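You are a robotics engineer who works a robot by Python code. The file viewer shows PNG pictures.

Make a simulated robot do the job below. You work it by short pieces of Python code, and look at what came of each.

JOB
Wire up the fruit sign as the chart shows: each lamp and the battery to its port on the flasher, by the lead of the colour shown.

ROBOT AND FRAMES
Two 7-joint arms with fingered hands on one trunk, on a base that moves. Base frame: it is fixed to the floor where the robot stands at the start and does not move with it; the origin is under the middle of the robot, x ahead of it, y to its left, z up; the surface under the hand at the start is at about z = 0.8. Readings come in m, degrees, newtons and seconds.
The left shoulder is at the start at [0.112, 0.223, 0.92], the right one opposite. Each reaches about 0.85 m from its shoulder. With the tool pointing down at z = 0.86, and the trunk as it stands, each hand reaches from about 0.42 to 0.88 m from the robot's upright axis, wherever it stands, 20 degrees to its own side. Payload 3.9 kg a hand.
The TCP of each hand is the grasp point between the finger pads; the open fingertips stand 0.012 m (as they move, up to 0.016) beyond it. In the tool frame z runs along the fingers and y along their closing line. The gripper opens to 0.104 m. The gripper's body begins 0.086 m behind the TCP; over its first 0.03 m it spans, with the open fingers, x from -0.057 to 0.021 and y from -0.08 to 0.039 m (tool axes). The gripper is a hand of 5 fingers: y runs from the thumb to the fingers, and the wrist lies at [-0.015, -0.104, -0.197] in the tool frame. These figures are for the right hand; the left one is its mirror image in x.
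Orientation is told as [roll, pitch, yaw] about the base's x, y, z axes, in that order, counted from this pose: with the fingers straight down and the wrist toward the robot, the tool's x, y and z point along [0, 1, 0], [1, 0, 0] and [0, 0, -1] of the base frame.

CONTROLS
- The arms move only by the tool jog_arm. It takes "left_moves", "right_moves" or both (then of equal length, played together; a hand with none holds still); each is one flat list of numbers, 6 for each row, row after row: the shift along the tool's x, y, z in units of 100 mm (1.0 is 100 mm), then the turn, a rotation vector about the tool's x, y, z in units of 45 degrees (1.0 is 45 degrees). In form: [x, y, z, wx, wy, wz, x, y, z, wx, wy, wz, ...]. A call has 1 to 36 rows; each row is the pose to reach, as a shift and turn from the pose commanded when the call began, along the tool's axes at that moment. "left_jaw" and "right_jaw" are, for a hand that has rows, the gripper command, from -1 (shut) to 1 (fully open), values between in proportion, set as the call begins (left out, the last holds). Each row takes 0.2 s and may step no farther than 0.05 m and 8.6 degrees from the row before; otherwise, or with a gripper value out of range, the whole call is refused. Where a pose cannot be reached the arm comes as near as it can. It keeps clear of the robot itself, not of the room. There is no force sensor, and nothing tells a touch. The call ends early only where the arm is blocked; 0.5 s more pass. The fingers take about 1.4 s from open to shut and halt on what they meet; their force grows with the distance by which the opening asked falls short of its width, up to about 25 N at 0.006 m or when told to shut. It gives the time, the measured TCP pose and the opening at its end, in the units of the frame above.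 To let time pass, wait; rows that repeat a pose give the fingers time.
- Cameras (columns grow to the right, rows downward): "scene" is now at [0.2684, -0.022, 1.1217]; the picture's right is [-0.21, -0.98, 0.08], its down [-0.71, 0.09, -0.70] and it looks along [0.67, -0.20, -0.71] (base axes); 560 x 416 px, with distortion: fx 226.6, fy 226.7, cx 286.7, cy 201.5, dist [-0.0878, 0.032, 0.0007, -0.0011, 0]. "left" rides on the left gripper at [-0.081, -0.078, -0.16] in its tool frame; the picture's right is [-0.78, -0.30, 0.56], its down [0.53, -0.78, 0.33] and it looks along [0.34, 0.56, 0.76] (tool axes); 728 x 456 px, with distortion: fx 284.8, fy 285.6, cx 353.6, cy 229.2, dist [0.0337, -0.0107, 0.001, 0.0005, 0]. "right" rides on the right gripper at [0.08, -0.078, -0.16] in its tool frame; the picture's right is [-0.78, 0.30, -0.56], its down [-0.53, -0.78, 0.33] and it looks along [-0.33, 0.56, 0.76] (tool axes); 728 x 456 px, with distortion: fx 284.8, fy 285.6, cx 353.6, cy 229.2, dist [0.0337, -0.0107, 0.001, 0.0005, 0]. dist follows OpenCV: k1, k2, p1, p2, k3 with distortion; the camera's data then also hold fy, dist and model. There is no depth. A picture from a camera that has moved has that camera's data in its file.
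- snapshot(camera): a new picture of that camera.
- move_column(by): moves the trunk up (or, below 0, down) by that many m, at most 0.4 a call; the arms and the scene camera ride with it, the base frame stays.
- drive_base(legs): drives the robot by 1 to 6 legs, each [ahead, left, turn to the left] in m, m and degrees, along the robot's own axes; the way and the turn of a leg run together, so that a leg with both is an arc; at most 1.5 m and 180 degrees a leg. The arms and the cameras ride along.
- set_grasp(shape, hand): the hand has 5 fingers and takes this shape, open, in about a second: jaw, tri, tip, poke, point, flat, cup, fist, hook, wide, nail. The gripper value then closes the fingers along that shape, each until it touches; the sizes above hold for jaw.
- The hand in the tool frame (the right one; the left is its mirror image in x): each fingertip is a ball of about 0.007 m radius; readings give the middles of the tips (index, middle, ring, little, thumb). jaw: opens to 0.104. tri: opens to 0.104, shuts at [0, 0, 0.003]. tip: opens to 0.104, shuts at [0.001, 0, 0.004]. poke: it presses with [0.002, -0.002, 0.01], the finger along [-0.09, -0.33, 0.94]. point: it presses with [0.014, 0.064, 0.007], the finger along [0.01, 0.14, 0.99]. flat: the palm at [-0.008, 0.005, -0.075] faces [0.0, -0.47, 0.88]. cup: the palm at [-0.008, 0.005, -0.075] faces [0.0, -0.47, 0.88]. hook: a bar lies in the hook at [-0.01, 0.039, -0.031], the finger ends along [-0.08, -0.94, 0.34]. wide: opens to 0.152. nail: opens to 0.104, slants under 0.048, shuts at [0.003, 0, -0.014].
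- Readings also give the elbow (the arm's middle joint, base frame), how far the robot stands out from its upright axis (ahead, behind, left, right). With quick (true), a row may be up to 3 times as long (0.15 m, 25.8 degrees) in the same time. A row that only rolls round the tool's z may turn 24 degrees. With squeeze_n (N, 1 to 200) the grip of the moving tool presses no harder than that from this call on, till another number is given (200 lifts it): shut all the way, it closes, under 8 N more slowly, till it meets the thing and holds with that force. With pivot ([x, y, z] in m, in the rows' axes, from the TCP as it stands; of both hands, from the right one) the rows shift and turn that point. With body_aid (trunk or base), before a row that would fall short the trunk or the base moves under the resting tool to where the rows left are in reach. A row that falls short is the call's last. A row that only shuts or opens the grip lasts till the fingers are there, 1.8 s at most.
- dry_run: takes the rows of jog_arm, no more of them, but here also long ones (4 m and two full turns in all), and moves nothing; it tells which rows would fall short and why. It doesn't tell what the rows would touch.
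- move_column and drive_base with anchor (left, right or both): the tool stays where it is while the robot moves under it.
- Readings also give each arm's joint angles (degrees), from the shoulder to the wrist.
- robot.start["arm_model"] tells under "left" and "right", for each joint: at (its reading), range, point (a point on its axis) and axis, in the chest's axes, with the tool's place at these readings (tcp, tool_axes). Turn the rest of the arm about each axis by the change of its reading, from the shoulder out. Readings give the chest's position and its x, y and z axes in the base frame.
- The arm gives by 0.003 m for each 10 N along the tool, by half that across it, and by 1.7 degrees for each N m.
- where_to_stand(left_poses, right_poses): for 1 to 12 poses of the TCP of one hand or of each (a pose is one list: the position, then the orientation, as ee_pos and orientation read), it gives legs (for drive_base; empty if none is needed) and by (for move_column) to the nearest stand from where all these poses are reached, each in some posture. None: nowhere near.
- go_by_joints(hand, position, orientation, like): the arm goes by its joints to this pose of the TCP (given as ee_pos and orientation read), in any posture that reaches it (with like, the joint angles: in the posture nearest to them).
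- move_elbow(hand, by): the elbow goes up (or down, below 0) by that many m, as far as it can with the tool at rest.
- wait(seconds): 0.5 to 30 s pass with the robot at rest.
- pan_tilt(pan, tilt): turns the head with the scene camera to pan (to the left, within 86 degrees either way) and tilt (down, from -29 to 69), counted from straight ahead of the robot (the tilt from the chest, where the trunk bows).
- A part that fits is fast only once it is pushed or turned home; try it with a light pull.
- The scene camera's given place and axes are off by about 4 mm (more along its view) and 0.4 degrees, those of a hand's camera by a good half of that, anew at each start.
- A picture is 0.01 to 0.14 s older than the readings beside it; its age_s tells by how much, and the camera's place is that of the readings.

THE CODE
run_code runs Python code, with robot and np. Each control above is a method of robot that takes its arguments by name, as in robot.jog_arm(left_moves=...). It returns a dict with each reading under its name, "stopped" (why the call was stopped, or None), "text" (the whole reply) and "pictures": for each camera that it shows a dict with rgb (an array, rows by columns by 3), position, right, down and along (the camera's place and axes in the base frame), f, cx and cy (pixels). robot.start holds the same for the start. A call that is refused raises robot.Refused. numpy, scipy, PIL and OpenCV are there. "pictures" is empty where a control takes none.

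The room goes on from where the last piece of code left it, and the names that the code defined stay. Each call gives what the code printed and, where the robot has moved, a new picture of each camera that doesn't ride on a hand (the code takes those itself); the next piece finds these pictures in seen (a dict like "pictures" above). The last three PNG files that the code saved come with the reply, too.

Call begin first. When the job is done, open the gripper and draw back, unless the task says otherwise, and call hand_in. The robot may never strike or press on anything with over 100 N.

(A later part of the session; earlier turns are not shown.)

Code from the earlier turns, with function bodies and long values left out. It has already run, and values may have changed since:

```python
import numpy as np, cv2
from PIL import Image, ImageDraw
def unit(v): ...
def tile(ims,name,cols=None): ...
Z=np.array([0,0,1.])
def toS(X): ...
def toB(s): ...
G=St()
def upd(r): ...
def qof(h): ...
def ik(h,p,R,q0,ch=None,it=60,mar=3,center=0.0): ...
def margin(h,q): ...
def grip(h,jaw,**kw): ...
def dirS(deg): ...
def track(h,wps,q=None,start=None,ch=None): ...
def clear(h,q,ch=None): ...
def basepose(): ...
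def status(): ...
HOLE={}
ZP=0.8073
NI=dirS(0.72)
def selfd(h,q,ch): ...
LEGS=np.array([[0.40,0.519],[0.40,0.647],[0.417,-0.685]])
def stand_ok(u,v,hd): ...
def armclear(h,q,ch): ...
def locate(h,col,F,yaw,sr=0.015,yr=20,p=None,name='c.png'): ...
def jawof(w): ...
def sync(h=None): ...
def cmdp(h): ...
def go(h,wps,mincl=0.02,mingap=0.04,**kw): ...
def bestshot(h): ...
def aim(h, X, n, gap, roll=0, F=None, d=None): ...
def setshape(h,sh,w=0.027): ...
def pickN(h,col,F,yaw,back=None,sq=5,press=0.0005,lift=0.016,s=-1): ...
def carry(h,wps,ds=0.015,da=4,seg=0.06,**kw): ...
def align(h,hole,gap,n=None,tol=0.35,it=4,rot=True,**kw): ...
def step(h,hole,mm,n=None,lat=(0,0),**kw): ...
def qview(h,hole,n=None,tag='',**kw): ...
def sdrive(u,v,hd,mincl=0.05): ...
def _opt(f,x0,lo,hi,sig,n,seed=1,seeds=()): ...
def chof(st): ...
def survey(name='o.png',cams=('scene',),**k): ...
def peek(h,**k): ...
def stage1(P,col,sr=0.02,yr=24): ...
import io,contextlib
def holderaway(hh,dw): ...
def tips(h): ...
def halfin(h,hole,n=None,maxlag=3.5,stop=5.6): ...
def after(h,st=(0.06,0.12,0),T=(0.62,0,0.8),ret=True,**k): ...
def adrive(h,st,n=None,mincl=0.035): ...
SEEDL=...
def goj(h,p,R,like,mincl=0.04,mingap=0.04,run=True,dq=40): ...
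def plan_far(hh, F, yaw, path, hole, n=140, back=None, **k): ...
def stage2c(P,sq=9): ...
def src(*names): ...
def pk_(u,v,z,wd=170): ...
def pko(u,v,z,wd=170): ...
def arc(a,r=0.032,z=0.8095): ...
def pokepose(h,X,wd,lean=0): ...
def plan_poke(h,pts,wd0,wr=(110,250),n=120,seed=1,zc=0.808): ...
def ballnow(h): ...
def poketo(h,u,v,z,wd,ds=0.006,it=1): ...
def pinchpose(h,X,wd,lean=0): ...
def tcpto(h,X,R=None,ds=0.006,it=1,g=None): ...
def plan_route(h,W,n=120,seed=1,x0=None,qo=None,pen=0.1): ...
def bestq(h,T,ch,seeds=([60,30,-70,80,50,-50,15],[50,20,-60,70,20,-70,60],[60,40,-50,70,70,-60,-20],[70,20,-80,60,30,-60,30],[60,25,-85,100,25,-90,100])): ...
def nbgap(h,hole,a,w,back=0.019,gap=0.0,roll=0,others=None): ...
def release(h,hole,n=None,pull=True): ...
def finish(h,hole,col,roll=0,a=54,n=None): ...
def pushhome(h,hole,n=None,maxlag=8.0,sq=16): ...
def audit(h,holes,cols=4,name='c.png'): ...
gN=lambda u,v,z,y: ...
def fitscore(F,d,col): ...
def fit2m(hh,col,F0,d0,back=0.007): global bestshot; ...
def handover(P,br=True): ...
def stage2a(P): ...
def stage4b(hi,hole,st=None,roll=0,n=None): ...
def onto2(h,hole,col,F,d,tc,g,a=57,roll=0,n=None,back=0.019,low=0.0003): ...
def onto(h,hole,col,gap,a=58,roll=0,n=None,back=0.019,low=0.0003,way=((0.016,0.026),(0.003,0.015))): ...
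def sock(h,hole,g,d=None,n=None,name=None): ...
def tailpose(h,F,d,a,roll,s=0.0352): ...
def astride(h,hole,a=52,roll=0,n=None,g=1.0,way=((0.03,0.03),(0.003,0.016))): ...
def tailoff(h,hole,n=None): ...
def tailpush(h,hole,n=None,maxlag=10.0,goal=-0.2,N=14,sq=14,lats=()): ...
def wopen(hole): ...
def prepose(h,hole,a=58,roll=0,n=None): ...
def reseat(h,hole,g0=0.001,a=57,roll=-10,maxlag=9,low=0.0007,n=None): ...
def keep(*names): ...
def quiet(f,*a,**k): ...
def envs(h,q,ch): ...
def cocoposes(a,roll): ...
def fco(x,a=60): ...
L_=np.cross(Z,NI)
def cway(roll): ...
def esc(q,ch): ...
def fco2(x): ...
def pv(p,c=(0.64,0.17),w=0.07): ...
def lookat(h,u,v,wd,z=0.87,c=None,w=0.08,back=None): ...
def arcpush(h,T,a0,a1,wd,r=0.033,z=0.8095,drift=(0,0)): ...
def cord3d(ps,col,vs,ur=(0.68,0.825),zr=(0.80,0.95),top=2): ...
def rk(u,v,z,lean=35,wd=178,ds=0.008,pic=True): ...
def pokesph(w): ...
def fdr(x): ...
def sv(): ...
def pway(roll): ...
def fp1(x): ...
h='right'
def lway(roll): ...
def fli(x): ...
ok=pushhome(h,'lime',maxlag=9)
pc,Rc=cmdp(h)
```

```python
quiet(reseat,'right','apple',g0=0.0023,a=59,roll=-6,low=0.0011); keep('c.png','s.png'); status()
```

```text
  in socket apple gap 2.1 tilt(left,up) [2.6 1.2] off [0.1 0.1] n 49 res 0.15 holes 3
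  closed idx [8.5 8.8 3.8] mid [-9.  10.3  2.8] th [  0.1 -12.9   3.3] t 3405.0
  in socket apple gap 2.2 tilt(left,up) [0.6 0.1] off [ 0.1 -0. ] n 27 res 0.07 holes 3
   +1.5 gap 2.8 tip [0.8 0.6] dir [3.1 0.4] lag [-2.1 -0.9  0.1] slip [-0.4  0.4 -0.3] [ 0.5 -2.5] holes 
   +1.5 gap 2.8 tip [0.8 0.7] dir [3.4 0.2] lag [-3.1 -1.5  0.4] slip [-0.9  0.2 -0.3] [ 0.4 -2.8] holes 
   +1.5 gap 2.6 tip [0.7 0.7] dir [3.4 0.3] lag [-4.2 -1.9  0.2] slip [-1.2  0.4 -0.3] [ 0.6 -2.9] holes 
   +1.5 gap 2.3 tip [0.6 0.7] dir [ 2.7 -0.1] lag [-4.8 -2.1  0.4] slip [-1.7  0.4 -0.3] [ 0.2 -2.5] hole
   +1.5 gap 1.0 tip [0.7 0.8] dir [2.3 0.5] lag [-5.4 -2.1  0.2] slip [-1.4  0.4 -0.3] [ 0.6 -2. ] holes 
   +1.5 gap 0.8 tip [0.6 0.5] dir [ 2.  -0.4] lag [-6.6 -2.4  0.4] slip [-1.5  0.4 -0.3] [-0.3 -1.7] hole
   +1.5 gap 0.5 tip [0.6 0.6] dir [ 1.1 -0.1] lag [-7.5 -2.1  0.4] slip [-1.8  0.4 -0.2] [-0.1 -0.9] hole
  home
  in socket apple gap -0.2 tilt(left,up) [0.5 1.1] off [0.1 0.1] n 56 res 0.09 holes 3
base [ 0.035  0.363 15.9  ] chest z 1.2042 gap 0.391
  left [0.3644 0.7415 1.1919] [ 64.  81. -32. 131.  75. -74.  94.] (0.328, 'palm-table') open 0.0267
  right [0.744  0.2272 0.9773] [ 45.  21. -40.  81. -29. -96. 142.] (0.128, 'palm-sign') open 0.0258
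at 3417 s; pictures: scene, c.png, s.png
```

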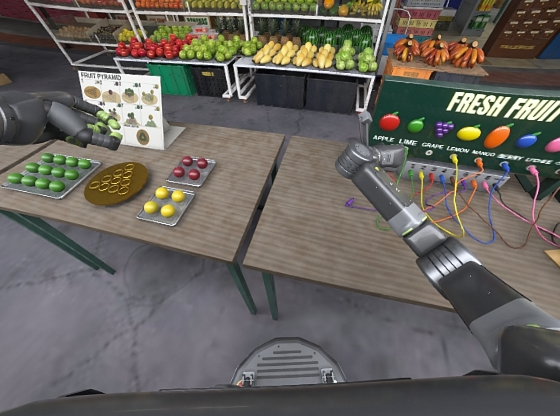

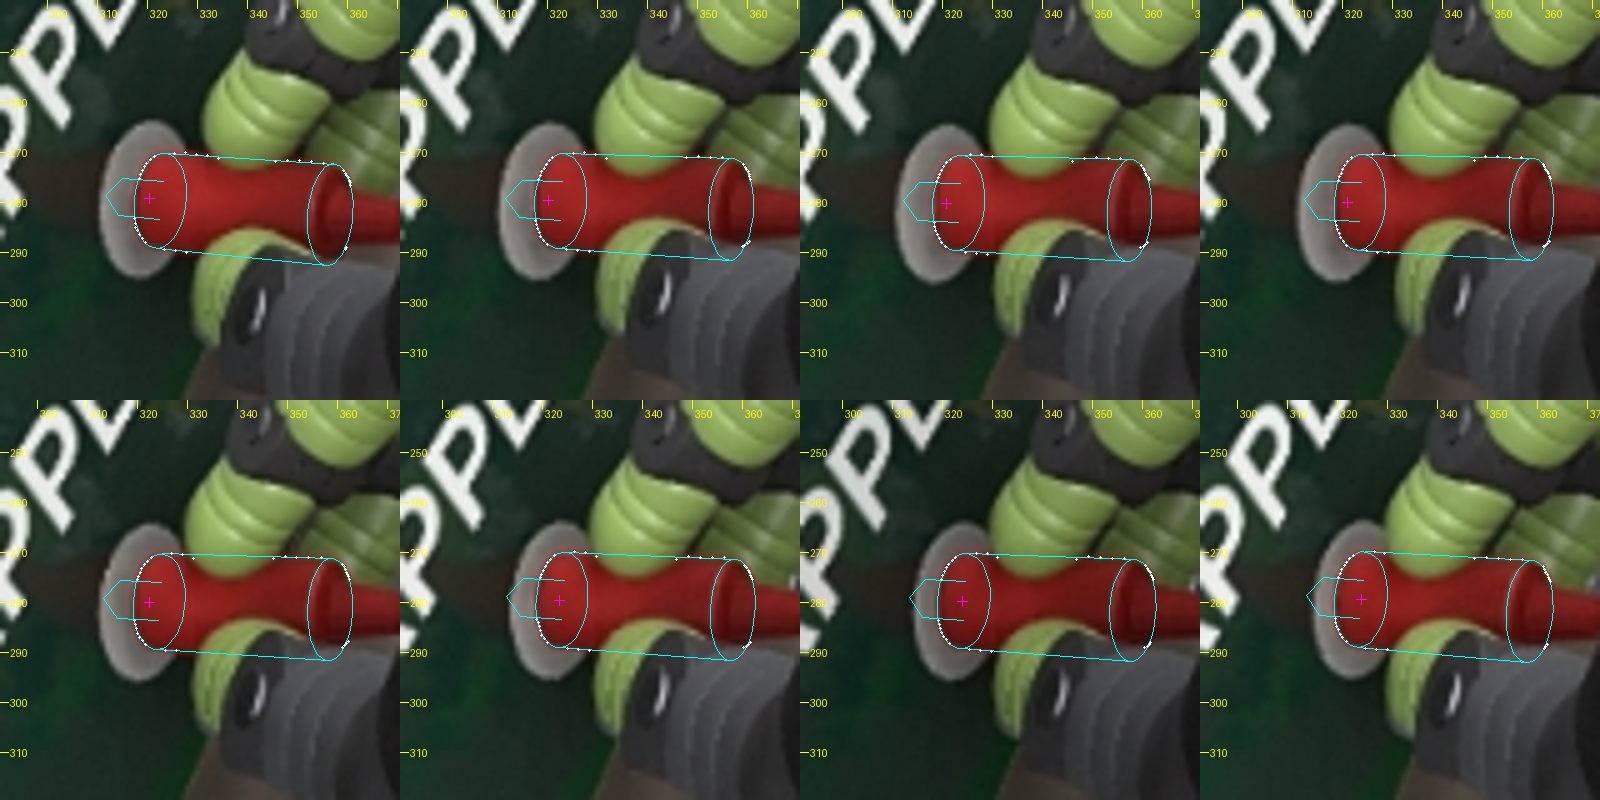

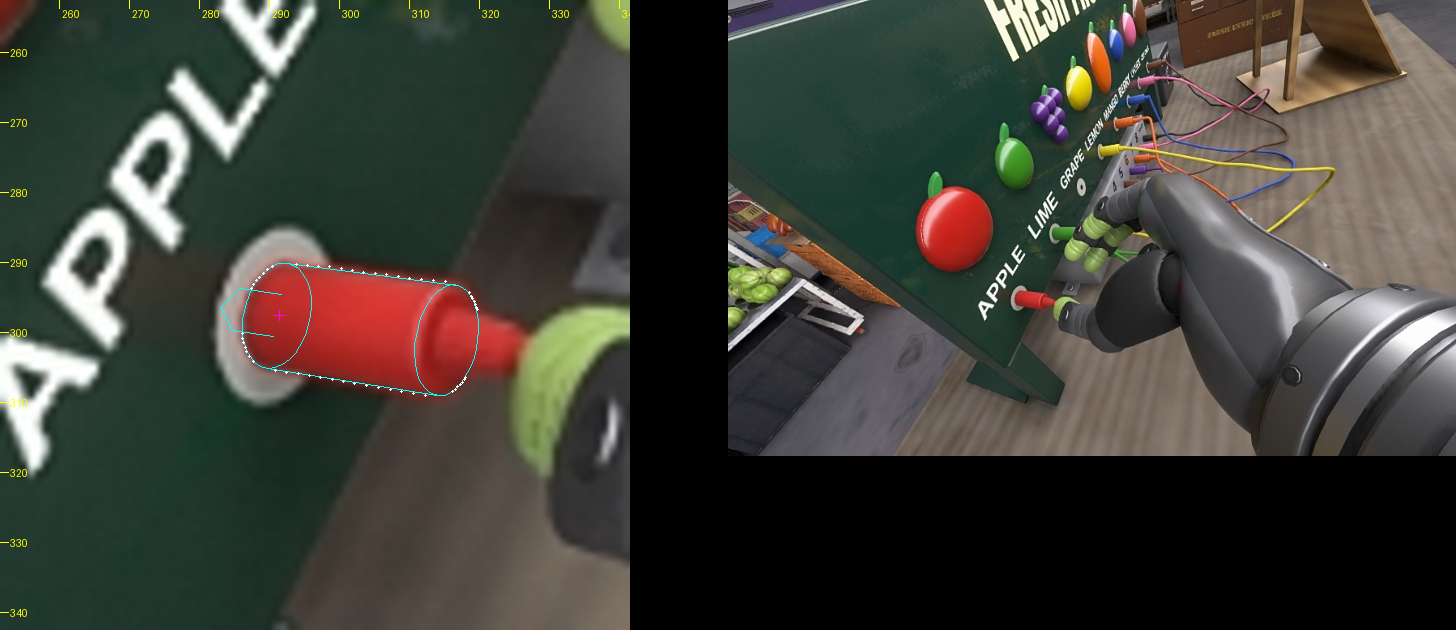

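```python
after('right',st=(0.05,0.24,0),T=(0.62,0.20,0.8),u0=0.40,u1=0.92,v0=-0.15,v1=0.50,res=0.00055); keep('o.png'); status()
```

```text
reach right [ 53.  78. -18. 131.  75. -77.  92.] ((0.111, 'elbow-table'), 0.359, 8) elbow off 0.029
    at [0.513 0.219 1.196] [ 50.  74. -13. 131.  73. -82.  92.] t 3423.9
  sweep (0.213, 'right elbow-easel')
base [0.048 0.242 0.   ] t 3426.4
base [0.048 0.242 0.   ] chest z 1.2027 gap 0.473
  left [0.4697 0.5132 1.194 ] [ 64.  81. -32. 131.  76. -74.  94.] (0.258, 'palm-table') open 0.0267
  right [ 0.469  -0.0298  1.1954] [ 50.  73. -13. 131.  73. -82.  92.] (0.253, 'palm-easel') open 0.0258
at 3427 s; pictures: scene, o.png
```

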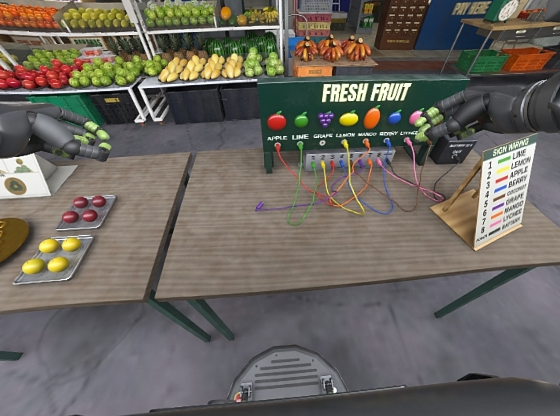

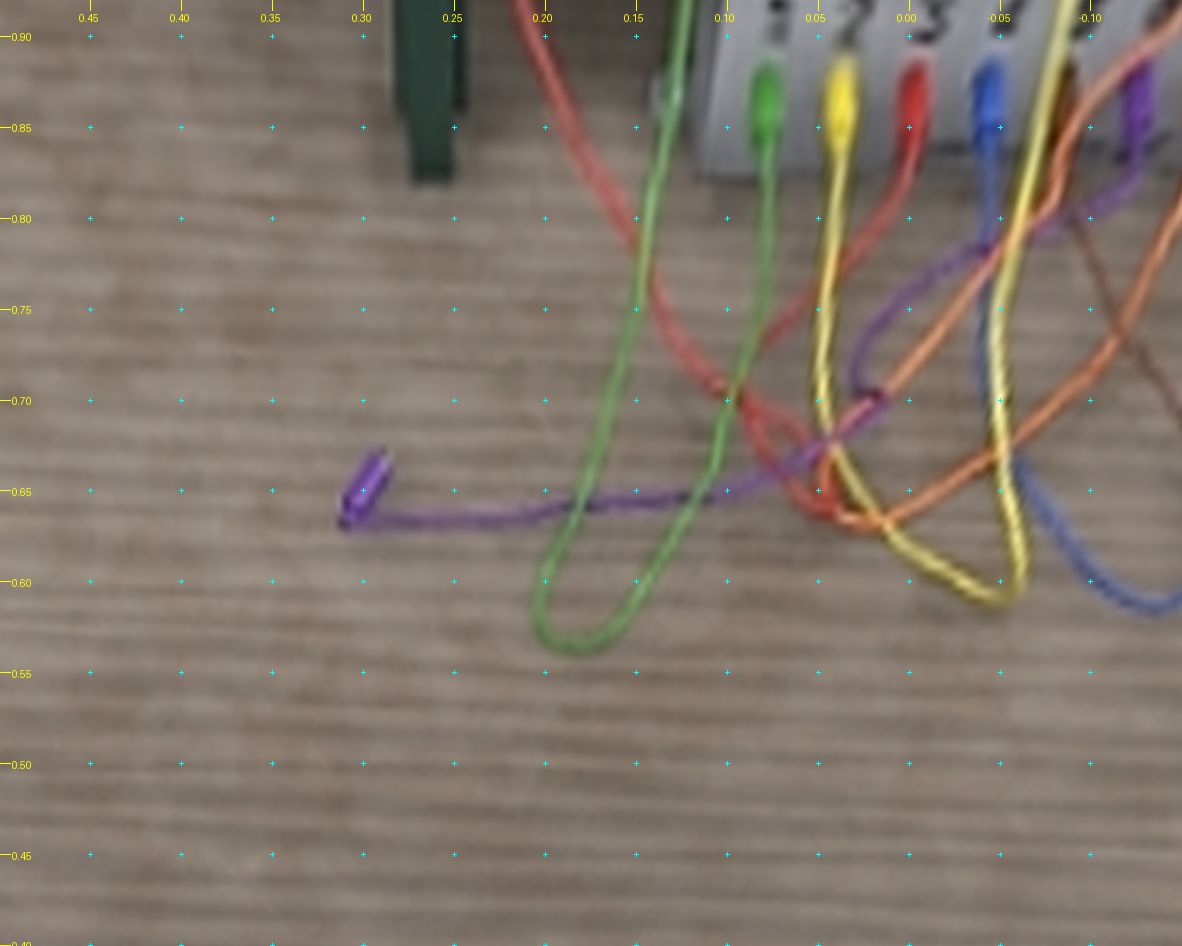

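```python
h='left'; setshape('left','poke'); grip('left',-1)
K=plan_poke('left',[(0.65,0.28),(0.667,0.31),(0.645,0.345),(0.62,0.42)],170)
b=basepose()
if np.hypot(b[0]-K['st'][0],b[1]-K['st'][1])>0.02 or abs(b[2]-K['st'][2])>3: sdrive(*K['st'])
wd=K['wd']; goj('left',*pokepose('left',toB([0.61,0.39,0.90]),wd),K['q'])
p=bestshot('left'); Fp,yp=locate('left','purple',toB([0.665,0.291,ZP]),-31,0.015,16,p=p); keep('c.png')
```

```text
left score 0.9 stand [0.05 0.24 0.  ] wd 170 [ 60.  16. -70.  71.  30. -61.  48.]
    [ 60.  18. -69.  69.  33. -58.  43.] 2.0 (0.12, 'palm-sign') [0.34 0.55 1.03]
    [ 58.  25. -68.  78.  33. -59.  44.] 2.57 (0.154, 'palm-sign') [0.33 0.59 1.03]
    [ 55.  38. -67.  87.  37. -56.  42.] 2.67 (0.218, 'palm-sign') [0.29 0.65 1.04]
  reach left [ 62.  37. -66.  94.  42. -69.  44.] ((0.0918, 'table'), 0.319, 14) elbow off 0.005
    at [0.61  0.393 0.903] [ 61.  37. -65.  95.  42. -70.  44.] t 3438.4
purple coarse 0.65 F [0.6618 0.2918 0.8073] yaw -33.4 n 56 res 0.06
at 3438 s; pictures: scene, c.png
```

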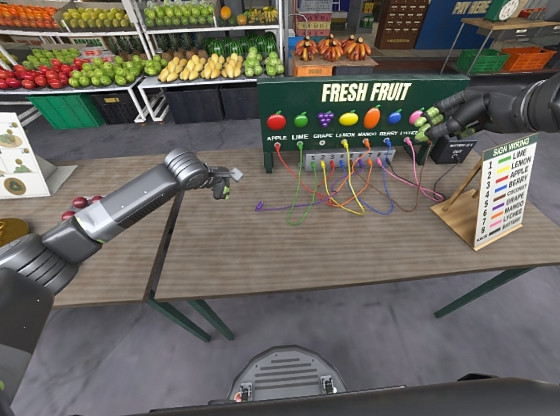

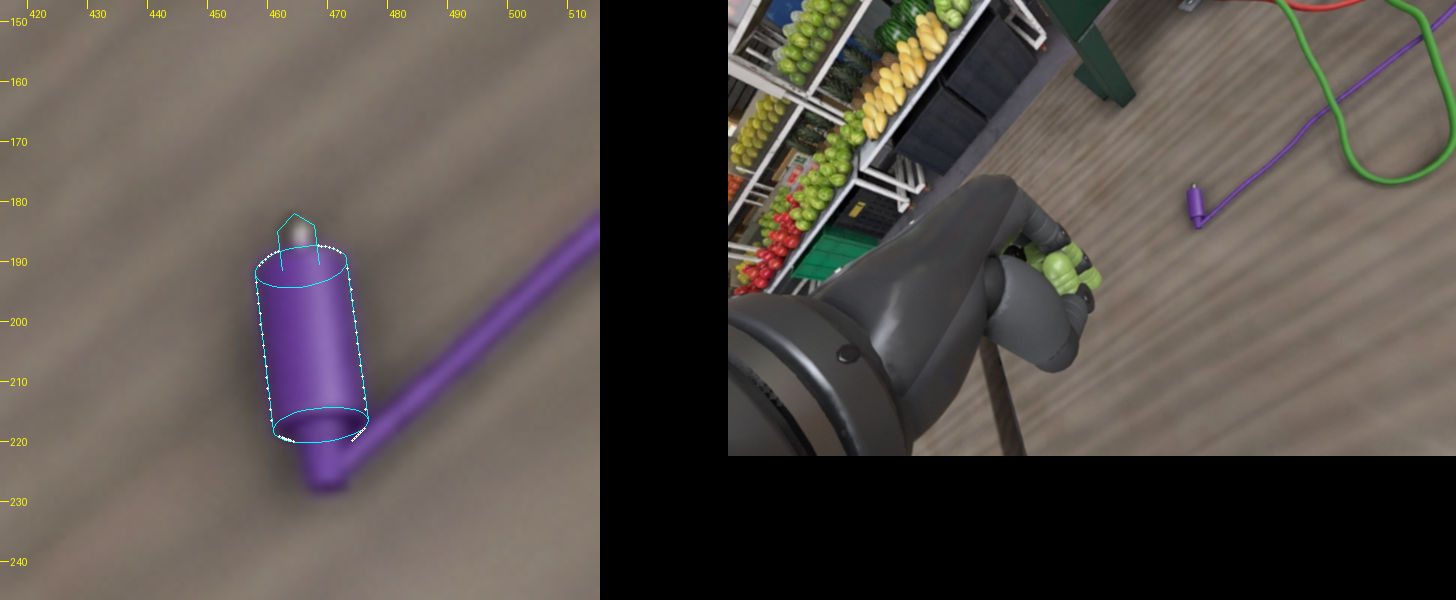

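```python
T=toS(Fp-dirS(yp)*0.039)[:2]; print(T)
bk=arcpush(h,tuple(T),-62,72,wd,r=0.037)
p=lookat(h,0.60,0.44,wd,z=0.92,c=(0.63,0.30),w=0.11,back=unit(bk)*0.003)
```

```text
[0.6292 0.3132]
  ball [0.6475 0.2811 0.8218] t 3441.6
  ball [0.6448 0.2804 0.8088] t 3443.3
  ball [0.6423 0.3482 0.8093] t 3455.0
at 3459 s; pictures: scene, o.png
```

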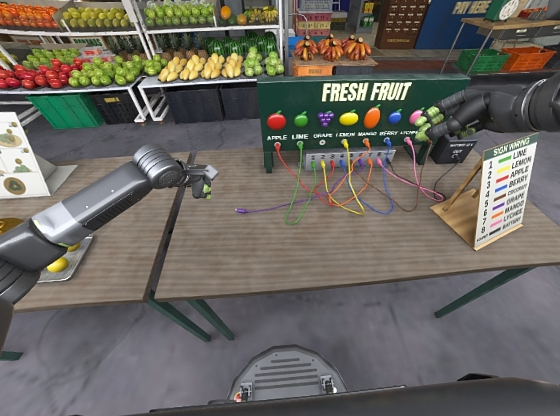

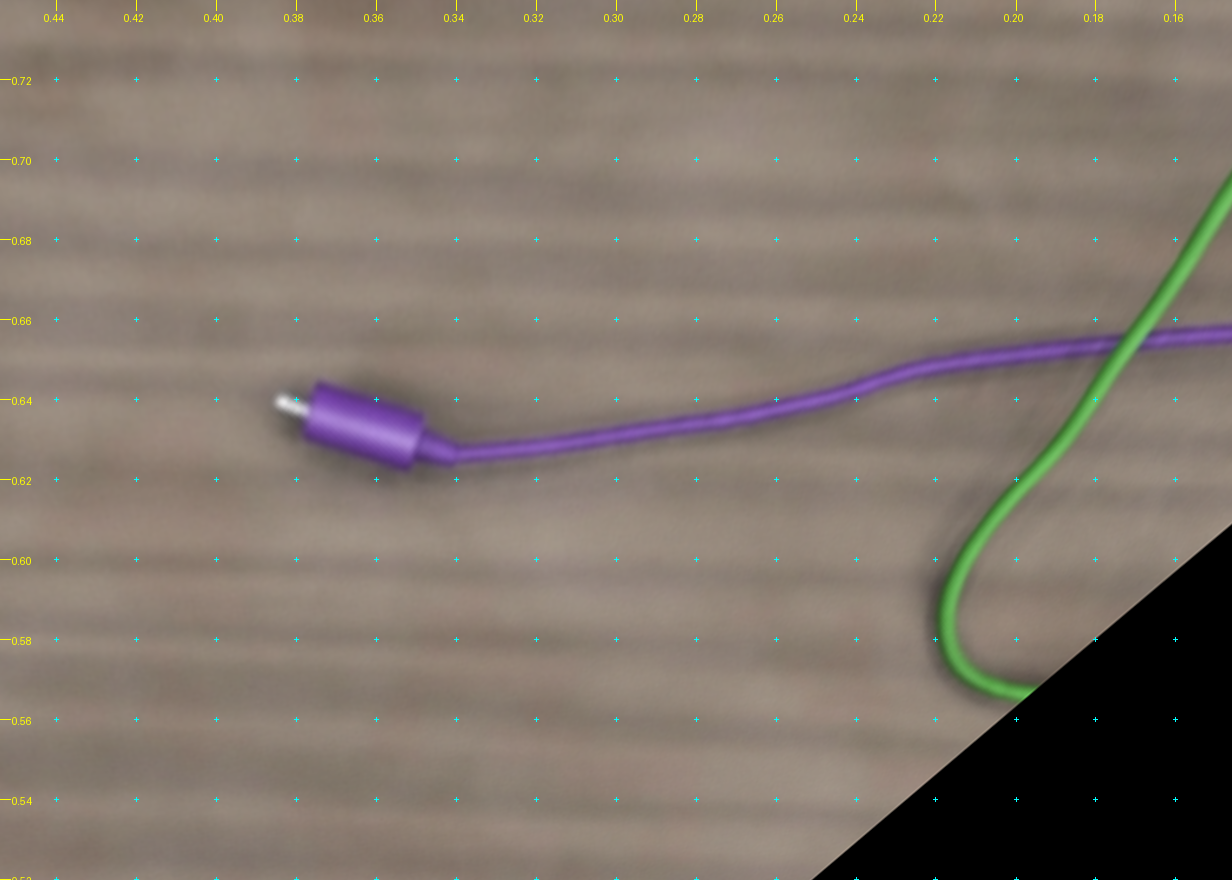

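```python
pc,Rc=cmdp(h); go(h,(pc+Z*0.04,Rc),quiet=True); setshape('left','nail',0.026)
Fp=toB([0.637,0.376,ZP])
P=plan_far('left',Fp,73,[(0.58,0.35,0.822,90),(0.50,0.30,0.822,105),(0.44,0.21,0.822,112),(0.44,0.14,0.835,105),(0.47,0.11,0.88,85),(0.52,0.10,0.89,64)],'grape',seeds=SEEDL+[[0.02,0.17,-1,0.52,0.10,0.886,64,19],[0.0,0.15,0,0.52,0.10,0.886,64,20]],wyaw=0.012)
```

```text
handover stand [ 0.02   0.216 -1.246] at [0.52  0.1   0.885] yaw 64 hroll 20 score 0.91
     left [ 67.   6. -85.  82.  33. -67.  58.] (0.109, 'palm-table')
     left [ 63.   5. -87.  77.  29. -61.  58.] (0.059, 'palm-table')
     left [ 66.   6. -85.  81.  32. -66.  58.] (0.099, 'palm-table')
     left [ 74.  -3. -80.  65.  57. -79.  42.] (0.129, 'palm-table')
     right [ -8.  41. -23. 120. -62. -19. 135.] (0.094, 'flange-table')
     right [  2.  32. -30. 109. -65. -18. 132.] (0.06, 'flange-table')
carry: stand [0.055 0.222 4.532] roll 0 mid [0.616 0.069 0.946] 20 score 0.92
     right [ 22.   8. -28. 108. -33. -75. 118.] (0.135, 'fore-table')
     right [ 13.  13. -24. 119. -34. -79. 118.] (0.125, 'fore-table')
     right [ 37.  -0. -22.  83. -47. -82. 131.] (0.091, 'elbow-table')
     right [ 50.  -3. -21.  54. -47. -71. 141.] (0.073, 'palm-sign')
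pick stand [ 0.009  0.169 -2.825] score 0.89 [ 68.  39. -86.  70.  57. -38.  30.]
    go [ 71.  41. -85.  75.  58. -43.  30.] 2.76 (0.172, 'palm-sign') [0.3  0.58 1.1 ]
    go [ 66.  42. -85.  90.  34. -58.  67.] 3.51 (0.217, 'palm-sign') [0.28 0.58 1.08]
    go [ 61.  37. -85. 105.  24. -82.  92.] 2.19 (0.287, 'palm-sign') [0.29 0.56 1.05]
    go [  57.   22.  -86.  106.   20. -101.  105.] 0.95 (0.341, 'palm-sign') [0.3  0.48 1.02]
    go [  60.   12.  -87.  100.   21. -100.  101.] 0.99 (0.335, 'palm-sign') [0.32 0.43 1.02]
    drive [  60.    2.  -88.   93.   20. -101.  101.] 0.92 (0.336, 'palm-sign') [0.32 0.43 1.02]
    go [ 67.   3. -86.  93.  27. -89.  84.] 1.73 (0.291, 'palm-sign') [0.35 0.43 1.06]
    go [ 74.  -3. -80.  65.  57. -78.  42.] 1.34 (0.22, 'palm-sign') [0.36 0.4  1.1 ]
at 3463 s; pictures: scene
```

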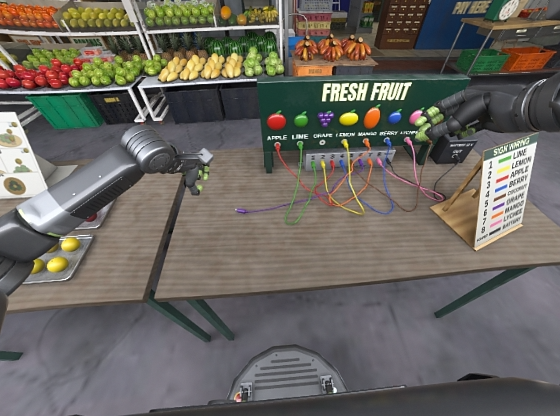

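```python
stage1(P,'purple',0.012,16)
pickN('left','purple',P['F'],P['yaw'],sq=7,lift=0.013)
GO=[x for k,x in P['legs'] if k=='go']
with contextlib.redirect_stdout(io.StringIO()) as b_: carry('left',GO[1:5],seg=0.06,mingap=0.03)
print(b_.getvalue()[-500:])
p=bestshot('left'); survey(u0=0.38,u1=0.88,v0=-0.15,v1=0.40,res=0.0006); Image.fromarray(p['rgb']).save('l.png'); keep('pick.png','o.png','l.png')
```

```text
sweep (0.139, 'left tip')
base [ 0.009  0.169 -2.5  ] t 3464.9
  reach left [ 65.  41. -64.  76.  58. -57.  18.] ((0.1103, 'table'), 0.378, 48) elbow off 0.048
    at [0.641 0.388 0.904] [ 64.  41. -63.  77.  57. -58.  19.] t 3468.0
left at [0.6427 0.3908 0.8429] err [ 0.4 -0.9 -0.9] 0.2 q [ 59.  39. -63.  72.  54. -51.  18.] open 0.0272 t 3468.8
purple coarse 0.74 F [0.6375 0.3761 0.8073] yaw 72.6 n 56 res 0.07
  near: F [0.635  0.3745 0.8073] 73.1 res 0.08 n 51 off [0.2 0.8 2.3]
  closed: heights 1.6 2.1 open 0.0076 back 5.9 res 0.07 n 38
  inhand dx [-0.1 -0.2  0.1] rot [0.6 1.4] n 43 res 0.06 open 0.0076
1.8] n 43 res 0.05 open 0.0073
  inhand dx [-0.  -0.1  0.2] rot [0.7 1.9] n 43 res 0.07 open 0.0073
  inhand dx [-0.  -0.1  0.2] rot [1.1 1.8] n 43 res 0.06 open 0.0075
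  inhand dx [ 0.  -0.4  0.3] rot [0.9 2.1] n 43 res 0.05 open 0.0079
  inhand dx [ 0.1 -0.4  0.4] rot [1.2 2. ] n 43 res 0.06 open 0.0079
  inhand dx [-0.1 -0.4  0.3] rot [1.  1.4] n 43 res 0.04 open 0.0079
  inhand dx [-0.2 -0.3  0.4] rot [0.6 0.7] n 43 res 0.06 open 0.0078
  t 3486.3 [  46.   10.  -73.   99.    8. -103.   87.]
at 3486 s; pictures: scene, pick.png, o.png, l.png
```

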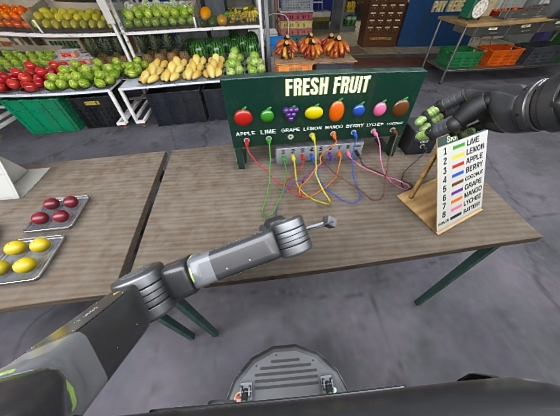

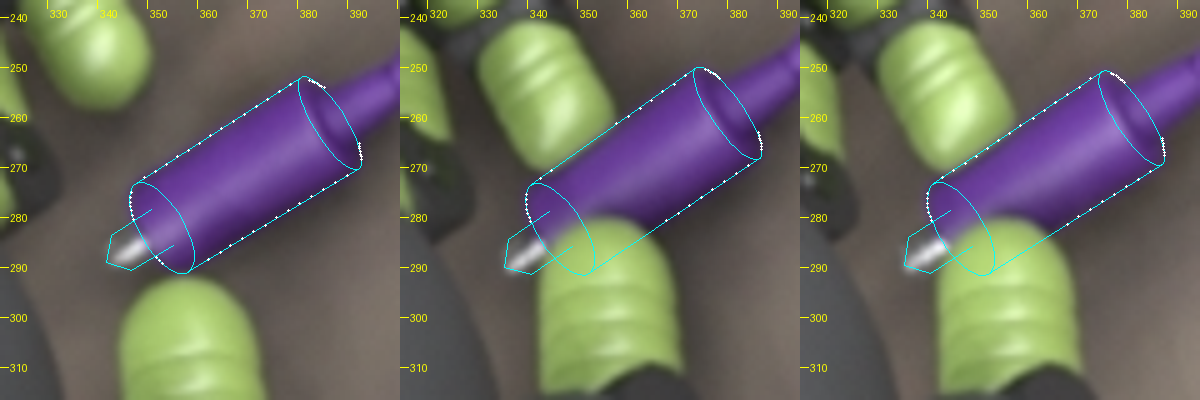

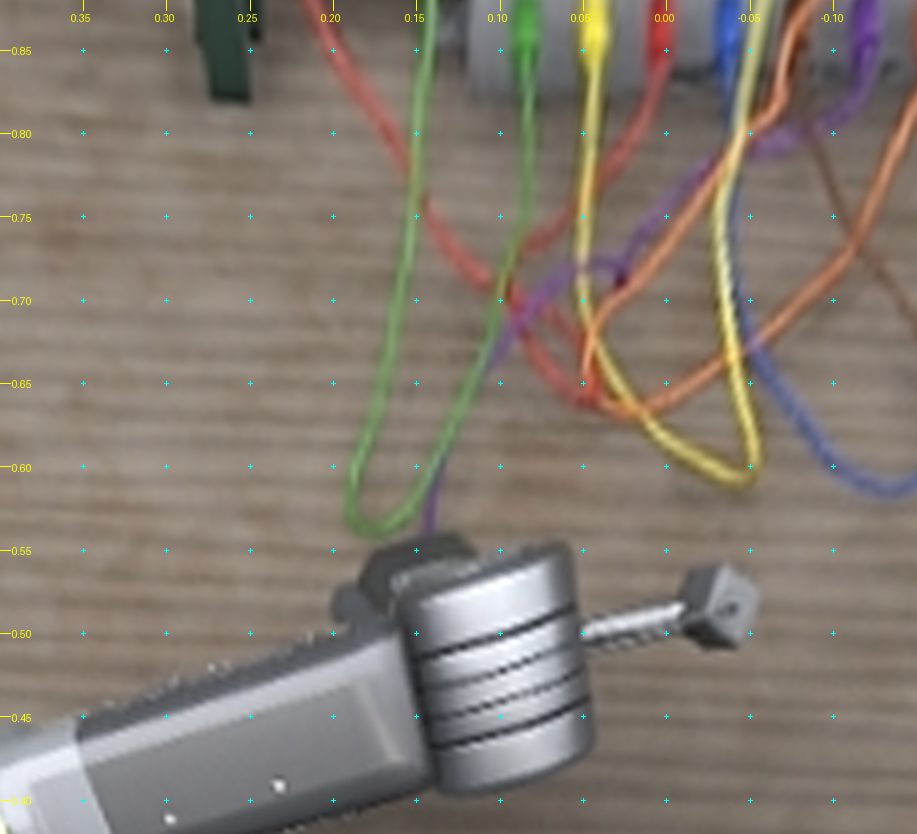

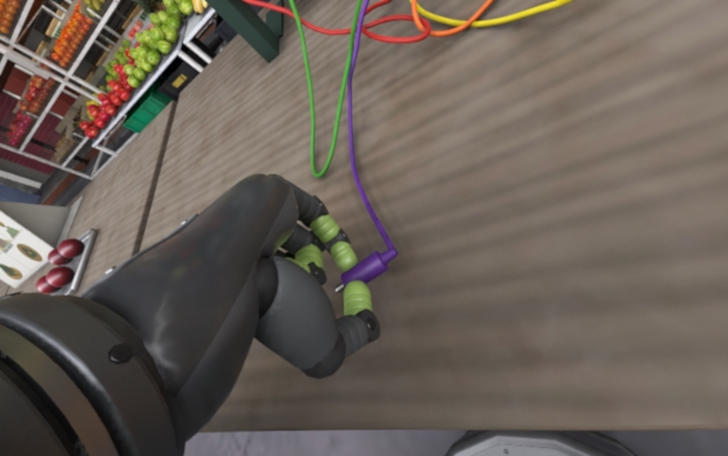

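```python
with contextlib.redirect_stdout(io.StringIO()) as b_: carry('left',GO[5:],seg=0.06,mingap=0.03)
print(b_.getvalue()[-300:])
p=bestshot('left'); survey(u0=0.38,u1=0.88,v0=-0.15,v1=0.40,res=0.0008); Image.fromarray(p['rgb']).save('l.png'); keep('o.png','l.png')
```

```text
0.3] rot [0.3 0.9] n 43 res 0.04 open 0.0078
  inhand dx [ 0.1 -0.4  0.3] rot [1.2 2.9] n 36 res 0.04 open 0.0078
  inhand dx [ 0.1 -0.4  0.4] rot [1.4 3. ] n 43 res 0.07 open 0.0078
  inhand dx [ 0.  -0.5  0.3] rot [1.  3.4] n 43 res 0.04 open 0.0078
  t 3493.0 [ 63.   4. -65.  71.  46. -86.  34.]
at 3493 s; pictures: scene, o.png, l.png
```

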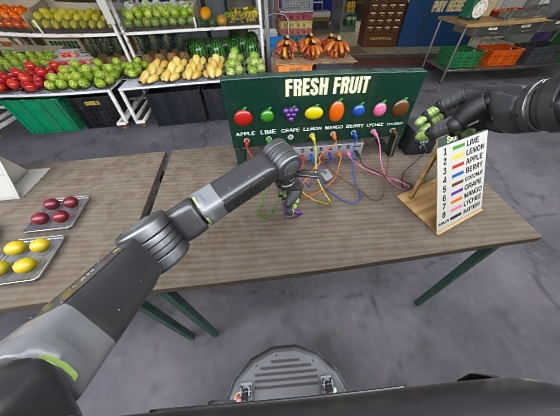

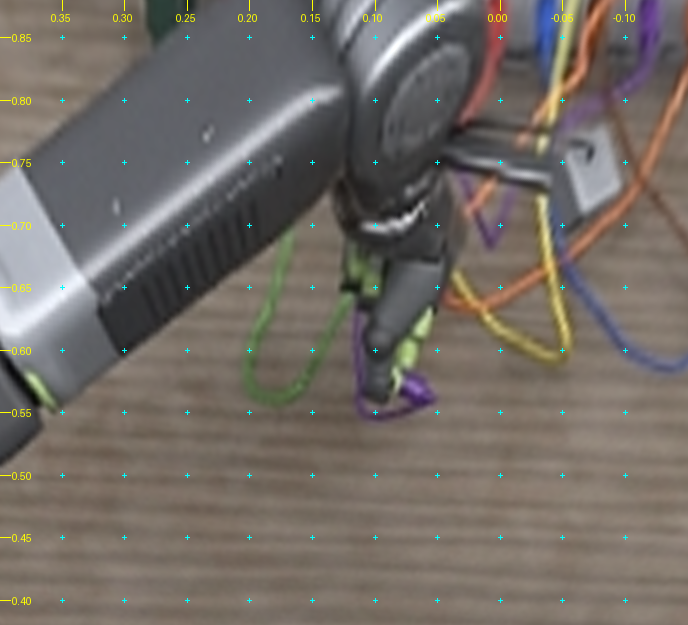

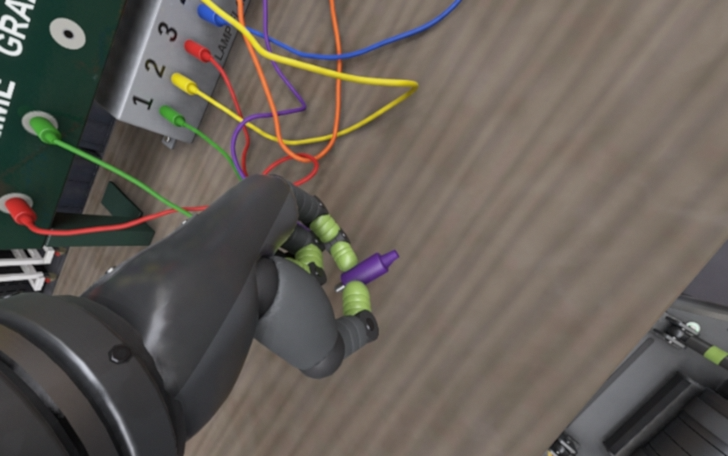

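```python
P['st']=P['st2']=tuple(basepose()); handover(P); keep('c.png'); status()
```

```text
inhand dx [ 0.  -0.4  0.3] rot [1.9 3.1] n 43 res 0.05 open 0.0078
  bring gap 29.9
  reach right [ -2.  30. -25. 123. -28. -23.  93.] ((0.133, 'flange-table'), 0.006, 9) elbow off 0.078
    at [0.461 0.037 0.958] [ -4.  30. -23. 124. -26. -22.  90.] t 3497.0
  starts [([37.7, 21.7], np.float64(5.3)), ([37.7, 21.6], np.float64(5.6)), ([34.3, 11.7], np.float64(7.3)), ([38.6, 11.5], np.float64(4.7))]
  fit2m F [0.5184 0.1015 0.8834] yaw 63.7 pitch 5.3 [37.7, 21.7]
  gap 26.1
   near back 43.5 up -18.3 y 0.6 a 56.2 yaw 0.2 idx [ 8.4 20.3  3.6] mid [-8.1 19.9  3.7] th [  0.2 -21.5   2.7] t 3499.3
  gap 5.0
  spread of estimates [0.2 0.2 0.1]
   fine back 19.5 up 0.3 y -0.5 a 55.6 yaw 0.8 idx [ 8.4 20.3  3.6] mid [-8.1 19.9  3.7] th [  0.2 -21.5   2.7] t 3501.3
base [ 0.009  0.169 -2.5  ] chest z 1.2003 gap -0.047
  left [0.5156 0.0981 0.8732] [ 63.   3. -65.  71.  46. -86.  34.] (0.131, 'palm-table') open 0.0079
  right [0.5088 0.0806 0.8829] [ -3.   8. -17. 101. -36.  -1.  87.] (0.046, 'flange-table') open 0.0265
at 3501 s; pictures: scene, c.png
```

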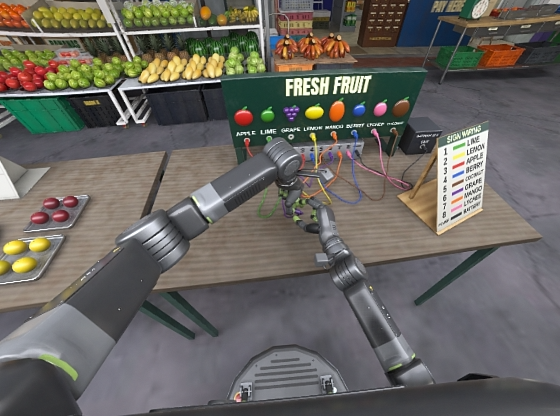

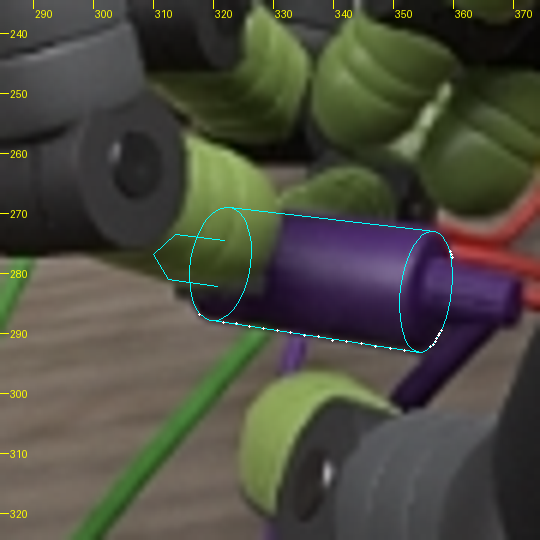

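```python
stage2c(P); holderaway('left',P['dw'])
r=upd(robot.move_elbow(hand='right',by=0.05)); sync(); print(r['stopped'],qof('right').round(0))
peek('right').save('r.png'); keep('r.png'); print(G.held['right']['a']); status()
h='right'; X1=HOLE['grape']
def fgr(x):
    if not stand_ok(*x[:3]): return None
    st1=np.array(basepose()); ch=chof(st1); mid=aim(h,toB([0.61,0.07,0.95]),dirS(30),0,x[3]*0.5)
    Q,w,mm=track(h,[mid],qof(h),cmdp(h),ch); q=Q[-1]; QQ=[q]; s=9
    f=lambda q,ch:min(margin(h,q)/15,(q[3]-25)/30,abs(q[5])/30,selfd(h,q,ch)/0.04,armclear(h,q,ch)/0.05,clear(h,q,ch)[0]/0.05)
    for t in (0.33,0.66,1):
        ch=chof(st1+(x[:3]-st1)*t); q,e=ik(h,*mid,q,ch,it=20,mar=0); s=min(s,f(q,ch),clear('left',qof('left'),ch)[0]/0.1)
    QQ.append(q); p=mid
    for w_ in lway(x[3]):
        Q,w,mm=track(h,[w_],q,p,ch)
        if w>0.002: return -1-w,None
        s=min([s]+[f(y,ch) for y in Q[::2]+[Q[-1]]]); q=Q[-1]; QQ.append(q); p=w_
    return min(s,1.1)-0.2*np.hypot(*(x[:2]-st1[:2]))-0.002*abs(x[2])-0.004*abs(x[3]+5),QQ
sc,x,r=_opt(fgr,[0.07,0.27,8,-5],[-0.1,0.1,-30,-10],[0.26,0.45,35,0],[0.025,0.04,6,3],70,seeds=[[0.05,0.28,15,-5],[0.09,0.25,0,-5]])
print(round(sc,2),x.round(3))
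for q in r[1:]: print('   ',q.round(0),envs(h,q,chof(x[:3])))
```

```text
closed idx [8.9 9.2 4.4] mid [-8.8  9.4  4.3] th [  0.3 -13.9   2.1] t 3503.9
   free back 18.9 up -0.1 y -0.7 a 60.8 yaw 1.0 idx [8.9 8.2 3.3] mid [-8.7  7.7  4.2] th [ -1.  -14.5   2.9] t 3508.1
   free back 19.4 up -0.4 y -0.4 a 62.2 yaw 0.1 idx [8.9 8.2 3.3] mid [-8.7  7.7  4.2] th [ -1.  -14.5   2.9] t 3508.8
  inhand dx [-0.2 -0.1 -0. ] rot [ 0.7 -0.5] n 35 res 0.09 open 0.0067
   more back 20.1 up -1.3 y -0.3 a 61.5 yaw 1.0 idx [8.9 8.2 3.3] mid [-8.7  7.7  4.2] th [ -0.6 -13.5   3.1] t 3509.4
   more back 20.1 up -0.7 y -0.1 a 63.4 yaw 0.4 idx [8.6 8.5 4.4] mid [-8.7  7.7  4.2] th [ -0.6 -13.5   3.1] t 3510.4
  inhand dx [-0.   0.1 -0.1] rot [-0.  -0.7] n 36 res 0.08 open 0.0059
  reach left [ 50.  71. -11. 132.  72. -85.  92.] ((0.176, 'elbow-table'), 0.176, 12) elbow off 0.061
    at [0.441 0.421 1.192] [ 50.  72. -12. 132.  73. -83.  92.] t 3517.5
None [ 13.  32. -49. 101. -77. -31. 152.]
  inhand dx [ 0.5  0.1 -0.1] rot [-3.1 -1.4] n 35 res 0.1 open 0.0035
61.97274842006841
base [ 0.009  0.169 -2.5  ] chest z 1.2014 gap 0.389
  left [0.4404 0.4216 1.1922] [ 50.  72. -12. 132.  73. -84.  92.] (0.295, 'elbow-table') open 0.0275
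  right [0.5066 0.0813 0.8851] [ 13.  32. -49. 101. -77. -31. 152.] (0.046, 'flange-table') open 0.0035
1.08 [ 0.1    0.218 -0.363 -5.   ]
    [ 10.  26. -34. 127. -30. -71. 127.] {}
    [ 34.   1. -34.  88. -51. -85. 135.] {'table': (0.075, 'elbow')}
    [ 40.  -1. -33.  71. -51. -78. 143.] {'table': (0.088, 'elbow'), 'sign': (0.072, 'palm')}
    [ 45.  -3. -33.  62. -51. -75. 145.] {'sign': (0.047, 'palm')}
at 3520 s; pictures: scene, r.png
```

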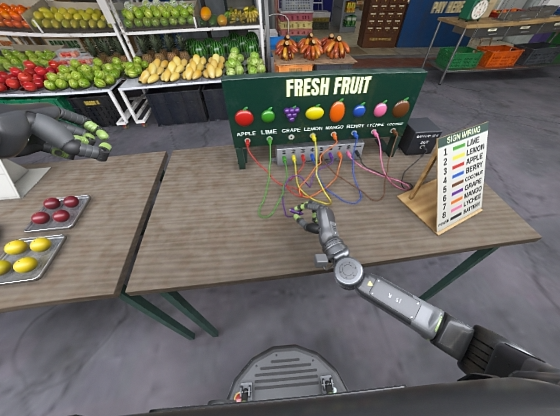

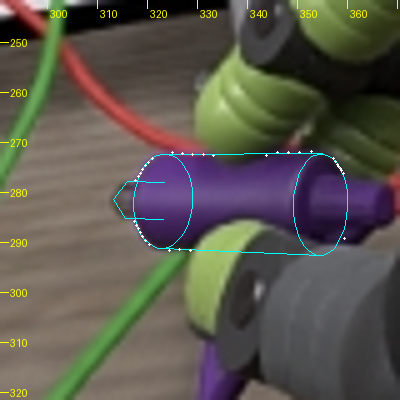

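```python
print(tips(h))
carry(h,[aim(h,toB([0.56,0.08,0.92]),dirS(50),0,-2),aim(h,toB([0.61,0.07,0.95]),dirS(30),0,-2)],seg=0.05); print(tips(h)); keep('carry.png')
```

```text
idx [8.6 8.5 4.4] mid [-8.2  7.6  3.9] th [  0.9 -13.4   2.9] t 3519.6
  carry check {'q': array([ 30.2642,  19.0241, -45.8273, 104.068 , -25.1399, -69.4132, 132.9349]), 'err': np.float64(0.0002), 'mar': 32, 'cl': (0.065, 'flange-table'), 'gap': 0.3}
  inhand dx [ 0.6  0.2 -0.1] rot [-3.5 -0.9] n 37 res 0.1 open 0.004
  inhand dx [ 0.6  0.2 -0.1] rot [-3.  -0.1] n 35 res 0.09 open 0.0034
  inhand dx [ 0.6  0.2 -0.5] rot [ 4. -5.] n 35 res 0.17 open 0.0035
  inhand dx [ 0.5  0.2 -0.1] rot [-3.  -0.4] n 34 res 0.07 open 0.0035
  t 3527.0 [ 31.  20. -47. 104. -25. -70. 134.]
idx [8.6 8.5 4.4] mid [-8.2  7.6  3.9] th [  0.9 -13.4   2.9] t 3527.0
at 3527 s; pictures: scene, carry.png
```

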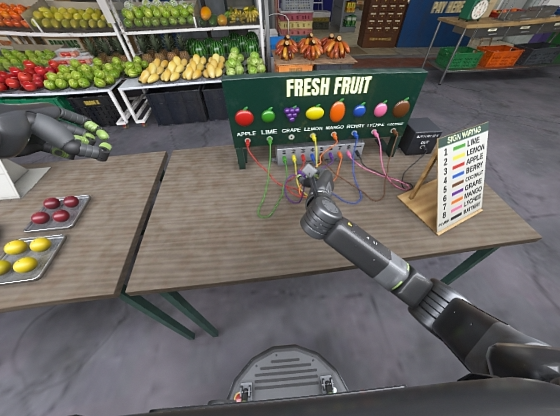

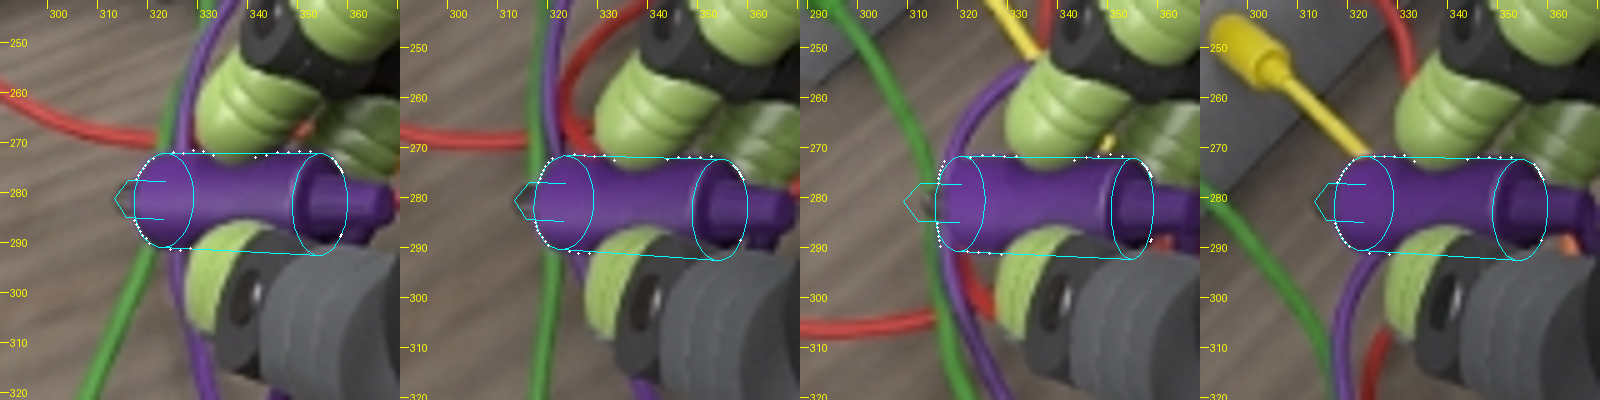

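```python
st=(0.09,0.245,3); assert stand_ok(*st)
adrive(h,st,mincl=0.05); peek(h)
carry(h,lway(-5)[:2],seg=0.06)
align(h,'grape',0.019,NI,it=1); e=align(h,'grape',0.013,NI,it=2,tol=0.45)
G.sims=[]; qview(h,'grape',NI,tag='aligned'); tile([G.sims[-1],Image.fromarray(bestshot(h)['rgb'])],'c.png'); keep('c.png'); print(qof(h).round(0),clear(h,qof(h)),tips(h))
```

```text
base [0.052 0.208 0.2  ] [ 23.  30. -44. 116. -24. -72. 136.] pred [ 24.  30. -43. 118. -25. -73. 135.] (0.237, 'palm-sign') tcp [0.593 0.053 0.948] 
  base [0.093 0.245 2.5  ] [ 14.  41. -38. 126. -24. -73. 141.] pred [ 14.  42. -38. 128. -25. -73. 141.] (0.238, 'palm-sign') tcp [0.591 0.053 0.949] 
  inhand dx [ 0.6  0.2 -0.1] rot [-3.4 -0.2] n 36 res 0.1 open 0.0034
  carry check {'q': array([ 41.9741,   9.9196, -40.8126,  71.8646, -39.2749, -79.8803, 147.8672]), 'err': np.float64(0.0001), 'mar': 24, 'cl': (0.092, 'elbow-table'), 'gap': 0.337}
  inhand dx [ 0.6  0.2 -0.1] rot [-3.  -1.6] n 35 res 0.17 open 0.0034
  inhand dx [ 0.6  0.2 -0.1] rot [-3.7 -0.7] n 36 res 0.1 open 0.0034
  inhand dx [ 0.6  0.3 -0.1] rot [-4.2 -0.5] n 36 res 0.11 open 0.0034
  inhand dx [ 0.6  0.3 -0.1] rot [-3.6 -0.7] n 36 res 0.07 open 0.0034
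  t 3538.1 [ 41.  10. -40.  73. -40. -80. 147.]
  pnp ['lime*', 'grape', 'lemon*', 'mango*', 'berry*'] shift [ 0.5  0.3 -0.1] rot [-0.01 -0.01  0.02] res 0.12
  inhand dx [ 0.6  0.3 -0.1] rot [-3.7 -0.5] n 36 res 0.08 open 0.0034
  tip-hole (in,left,up) [-18.44   0.62   0.25] face gap 28.24 dir [ 0.3 -0.6] lag [-0.2  0.5  0.5]
  pnp ['lime*', 'grape', 'lemon*', 'mango*', 'berry*'] shift [ 0.7 -0.4 -0.5] rot [-0.03  0.    0.03] res 0.14
  inhand dx [ 0.5  0.3 -0.2] rot [-3.2 -1. ] n 36 res 0.07 open 0.0034
  tip-hole (in,left,up) [-9.03 -0.15  0.15] face gap 18.82 dir [ 0.8 -0.1] lag [-0.   0.1  0.4]
  pnp ['lime*', 'grape', 'lemon*', 'mango*', 'berry*'] shift [ 0.8 -0.5 -0.5] rot [-0.03  0.    0.03] res 0.14
  inhand dx [ 0.5  0.2 -0.2] rot [-3.1 -1. ] n 36 res 0.07 open 0.0034
  tip-hole (in,left,up) [-9.03 -0.17  0.19] face gap 18.83 dir [0.7 0. ] lag [0.  0.1 0.4]
  pnp ['lime*', 'grape', 'lemon*', 'mango*'] shift [-0.7  0.  -0.7] rot [-0.01  0.07 -0.02] res 0.09
  inhand dx [ 0.5  0.3 -0.1] rot [-3.8 -0.6] n 36 res 0.11 open 0.0034
  tip-hole (in,left,up) [-2.19 -0.66 -1.1 ] face gap 11.99 dir [ 0.4 -0.8] lag [ 1.  -0.4 -0.3]
  pnp ['lime*', 'grape', 'lemon*', 'mango*'] shift [-0.  -0.6 -0.3] rot [-0.04  0.04  0.  ] res 0.09
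  inhand dx [ 0.6  0.3 -0.2] rot [-3.2 -1. ] n 35 res 0.12 open 0.0034
  tip-hole (in,left,up) [-3.39  0.54 -0.7 ] face gap 13.19 dir [ 0.7 -0.1] lag [ 0.6  0.1 -1.2]
   aligned gap 13.3 tip [ 0.6 -0.7] dir [0.8 0. ] lag [ 0.5  0.1 -1.2] slip [ 0.6  0.3 -0.2] [-3.1 -1.1] holes 4 n 35 open 0.0034
[ 43.   9. -40.  69. -40. -78. 148.] (0.09, 'palm-sign') idx [8.6 8.5 4.4] mid [-8.2  7.6  3.9] th [  0.9 -13.4   2.9] t 3540.1
at 3540 s; pictures: scene, c.png
```

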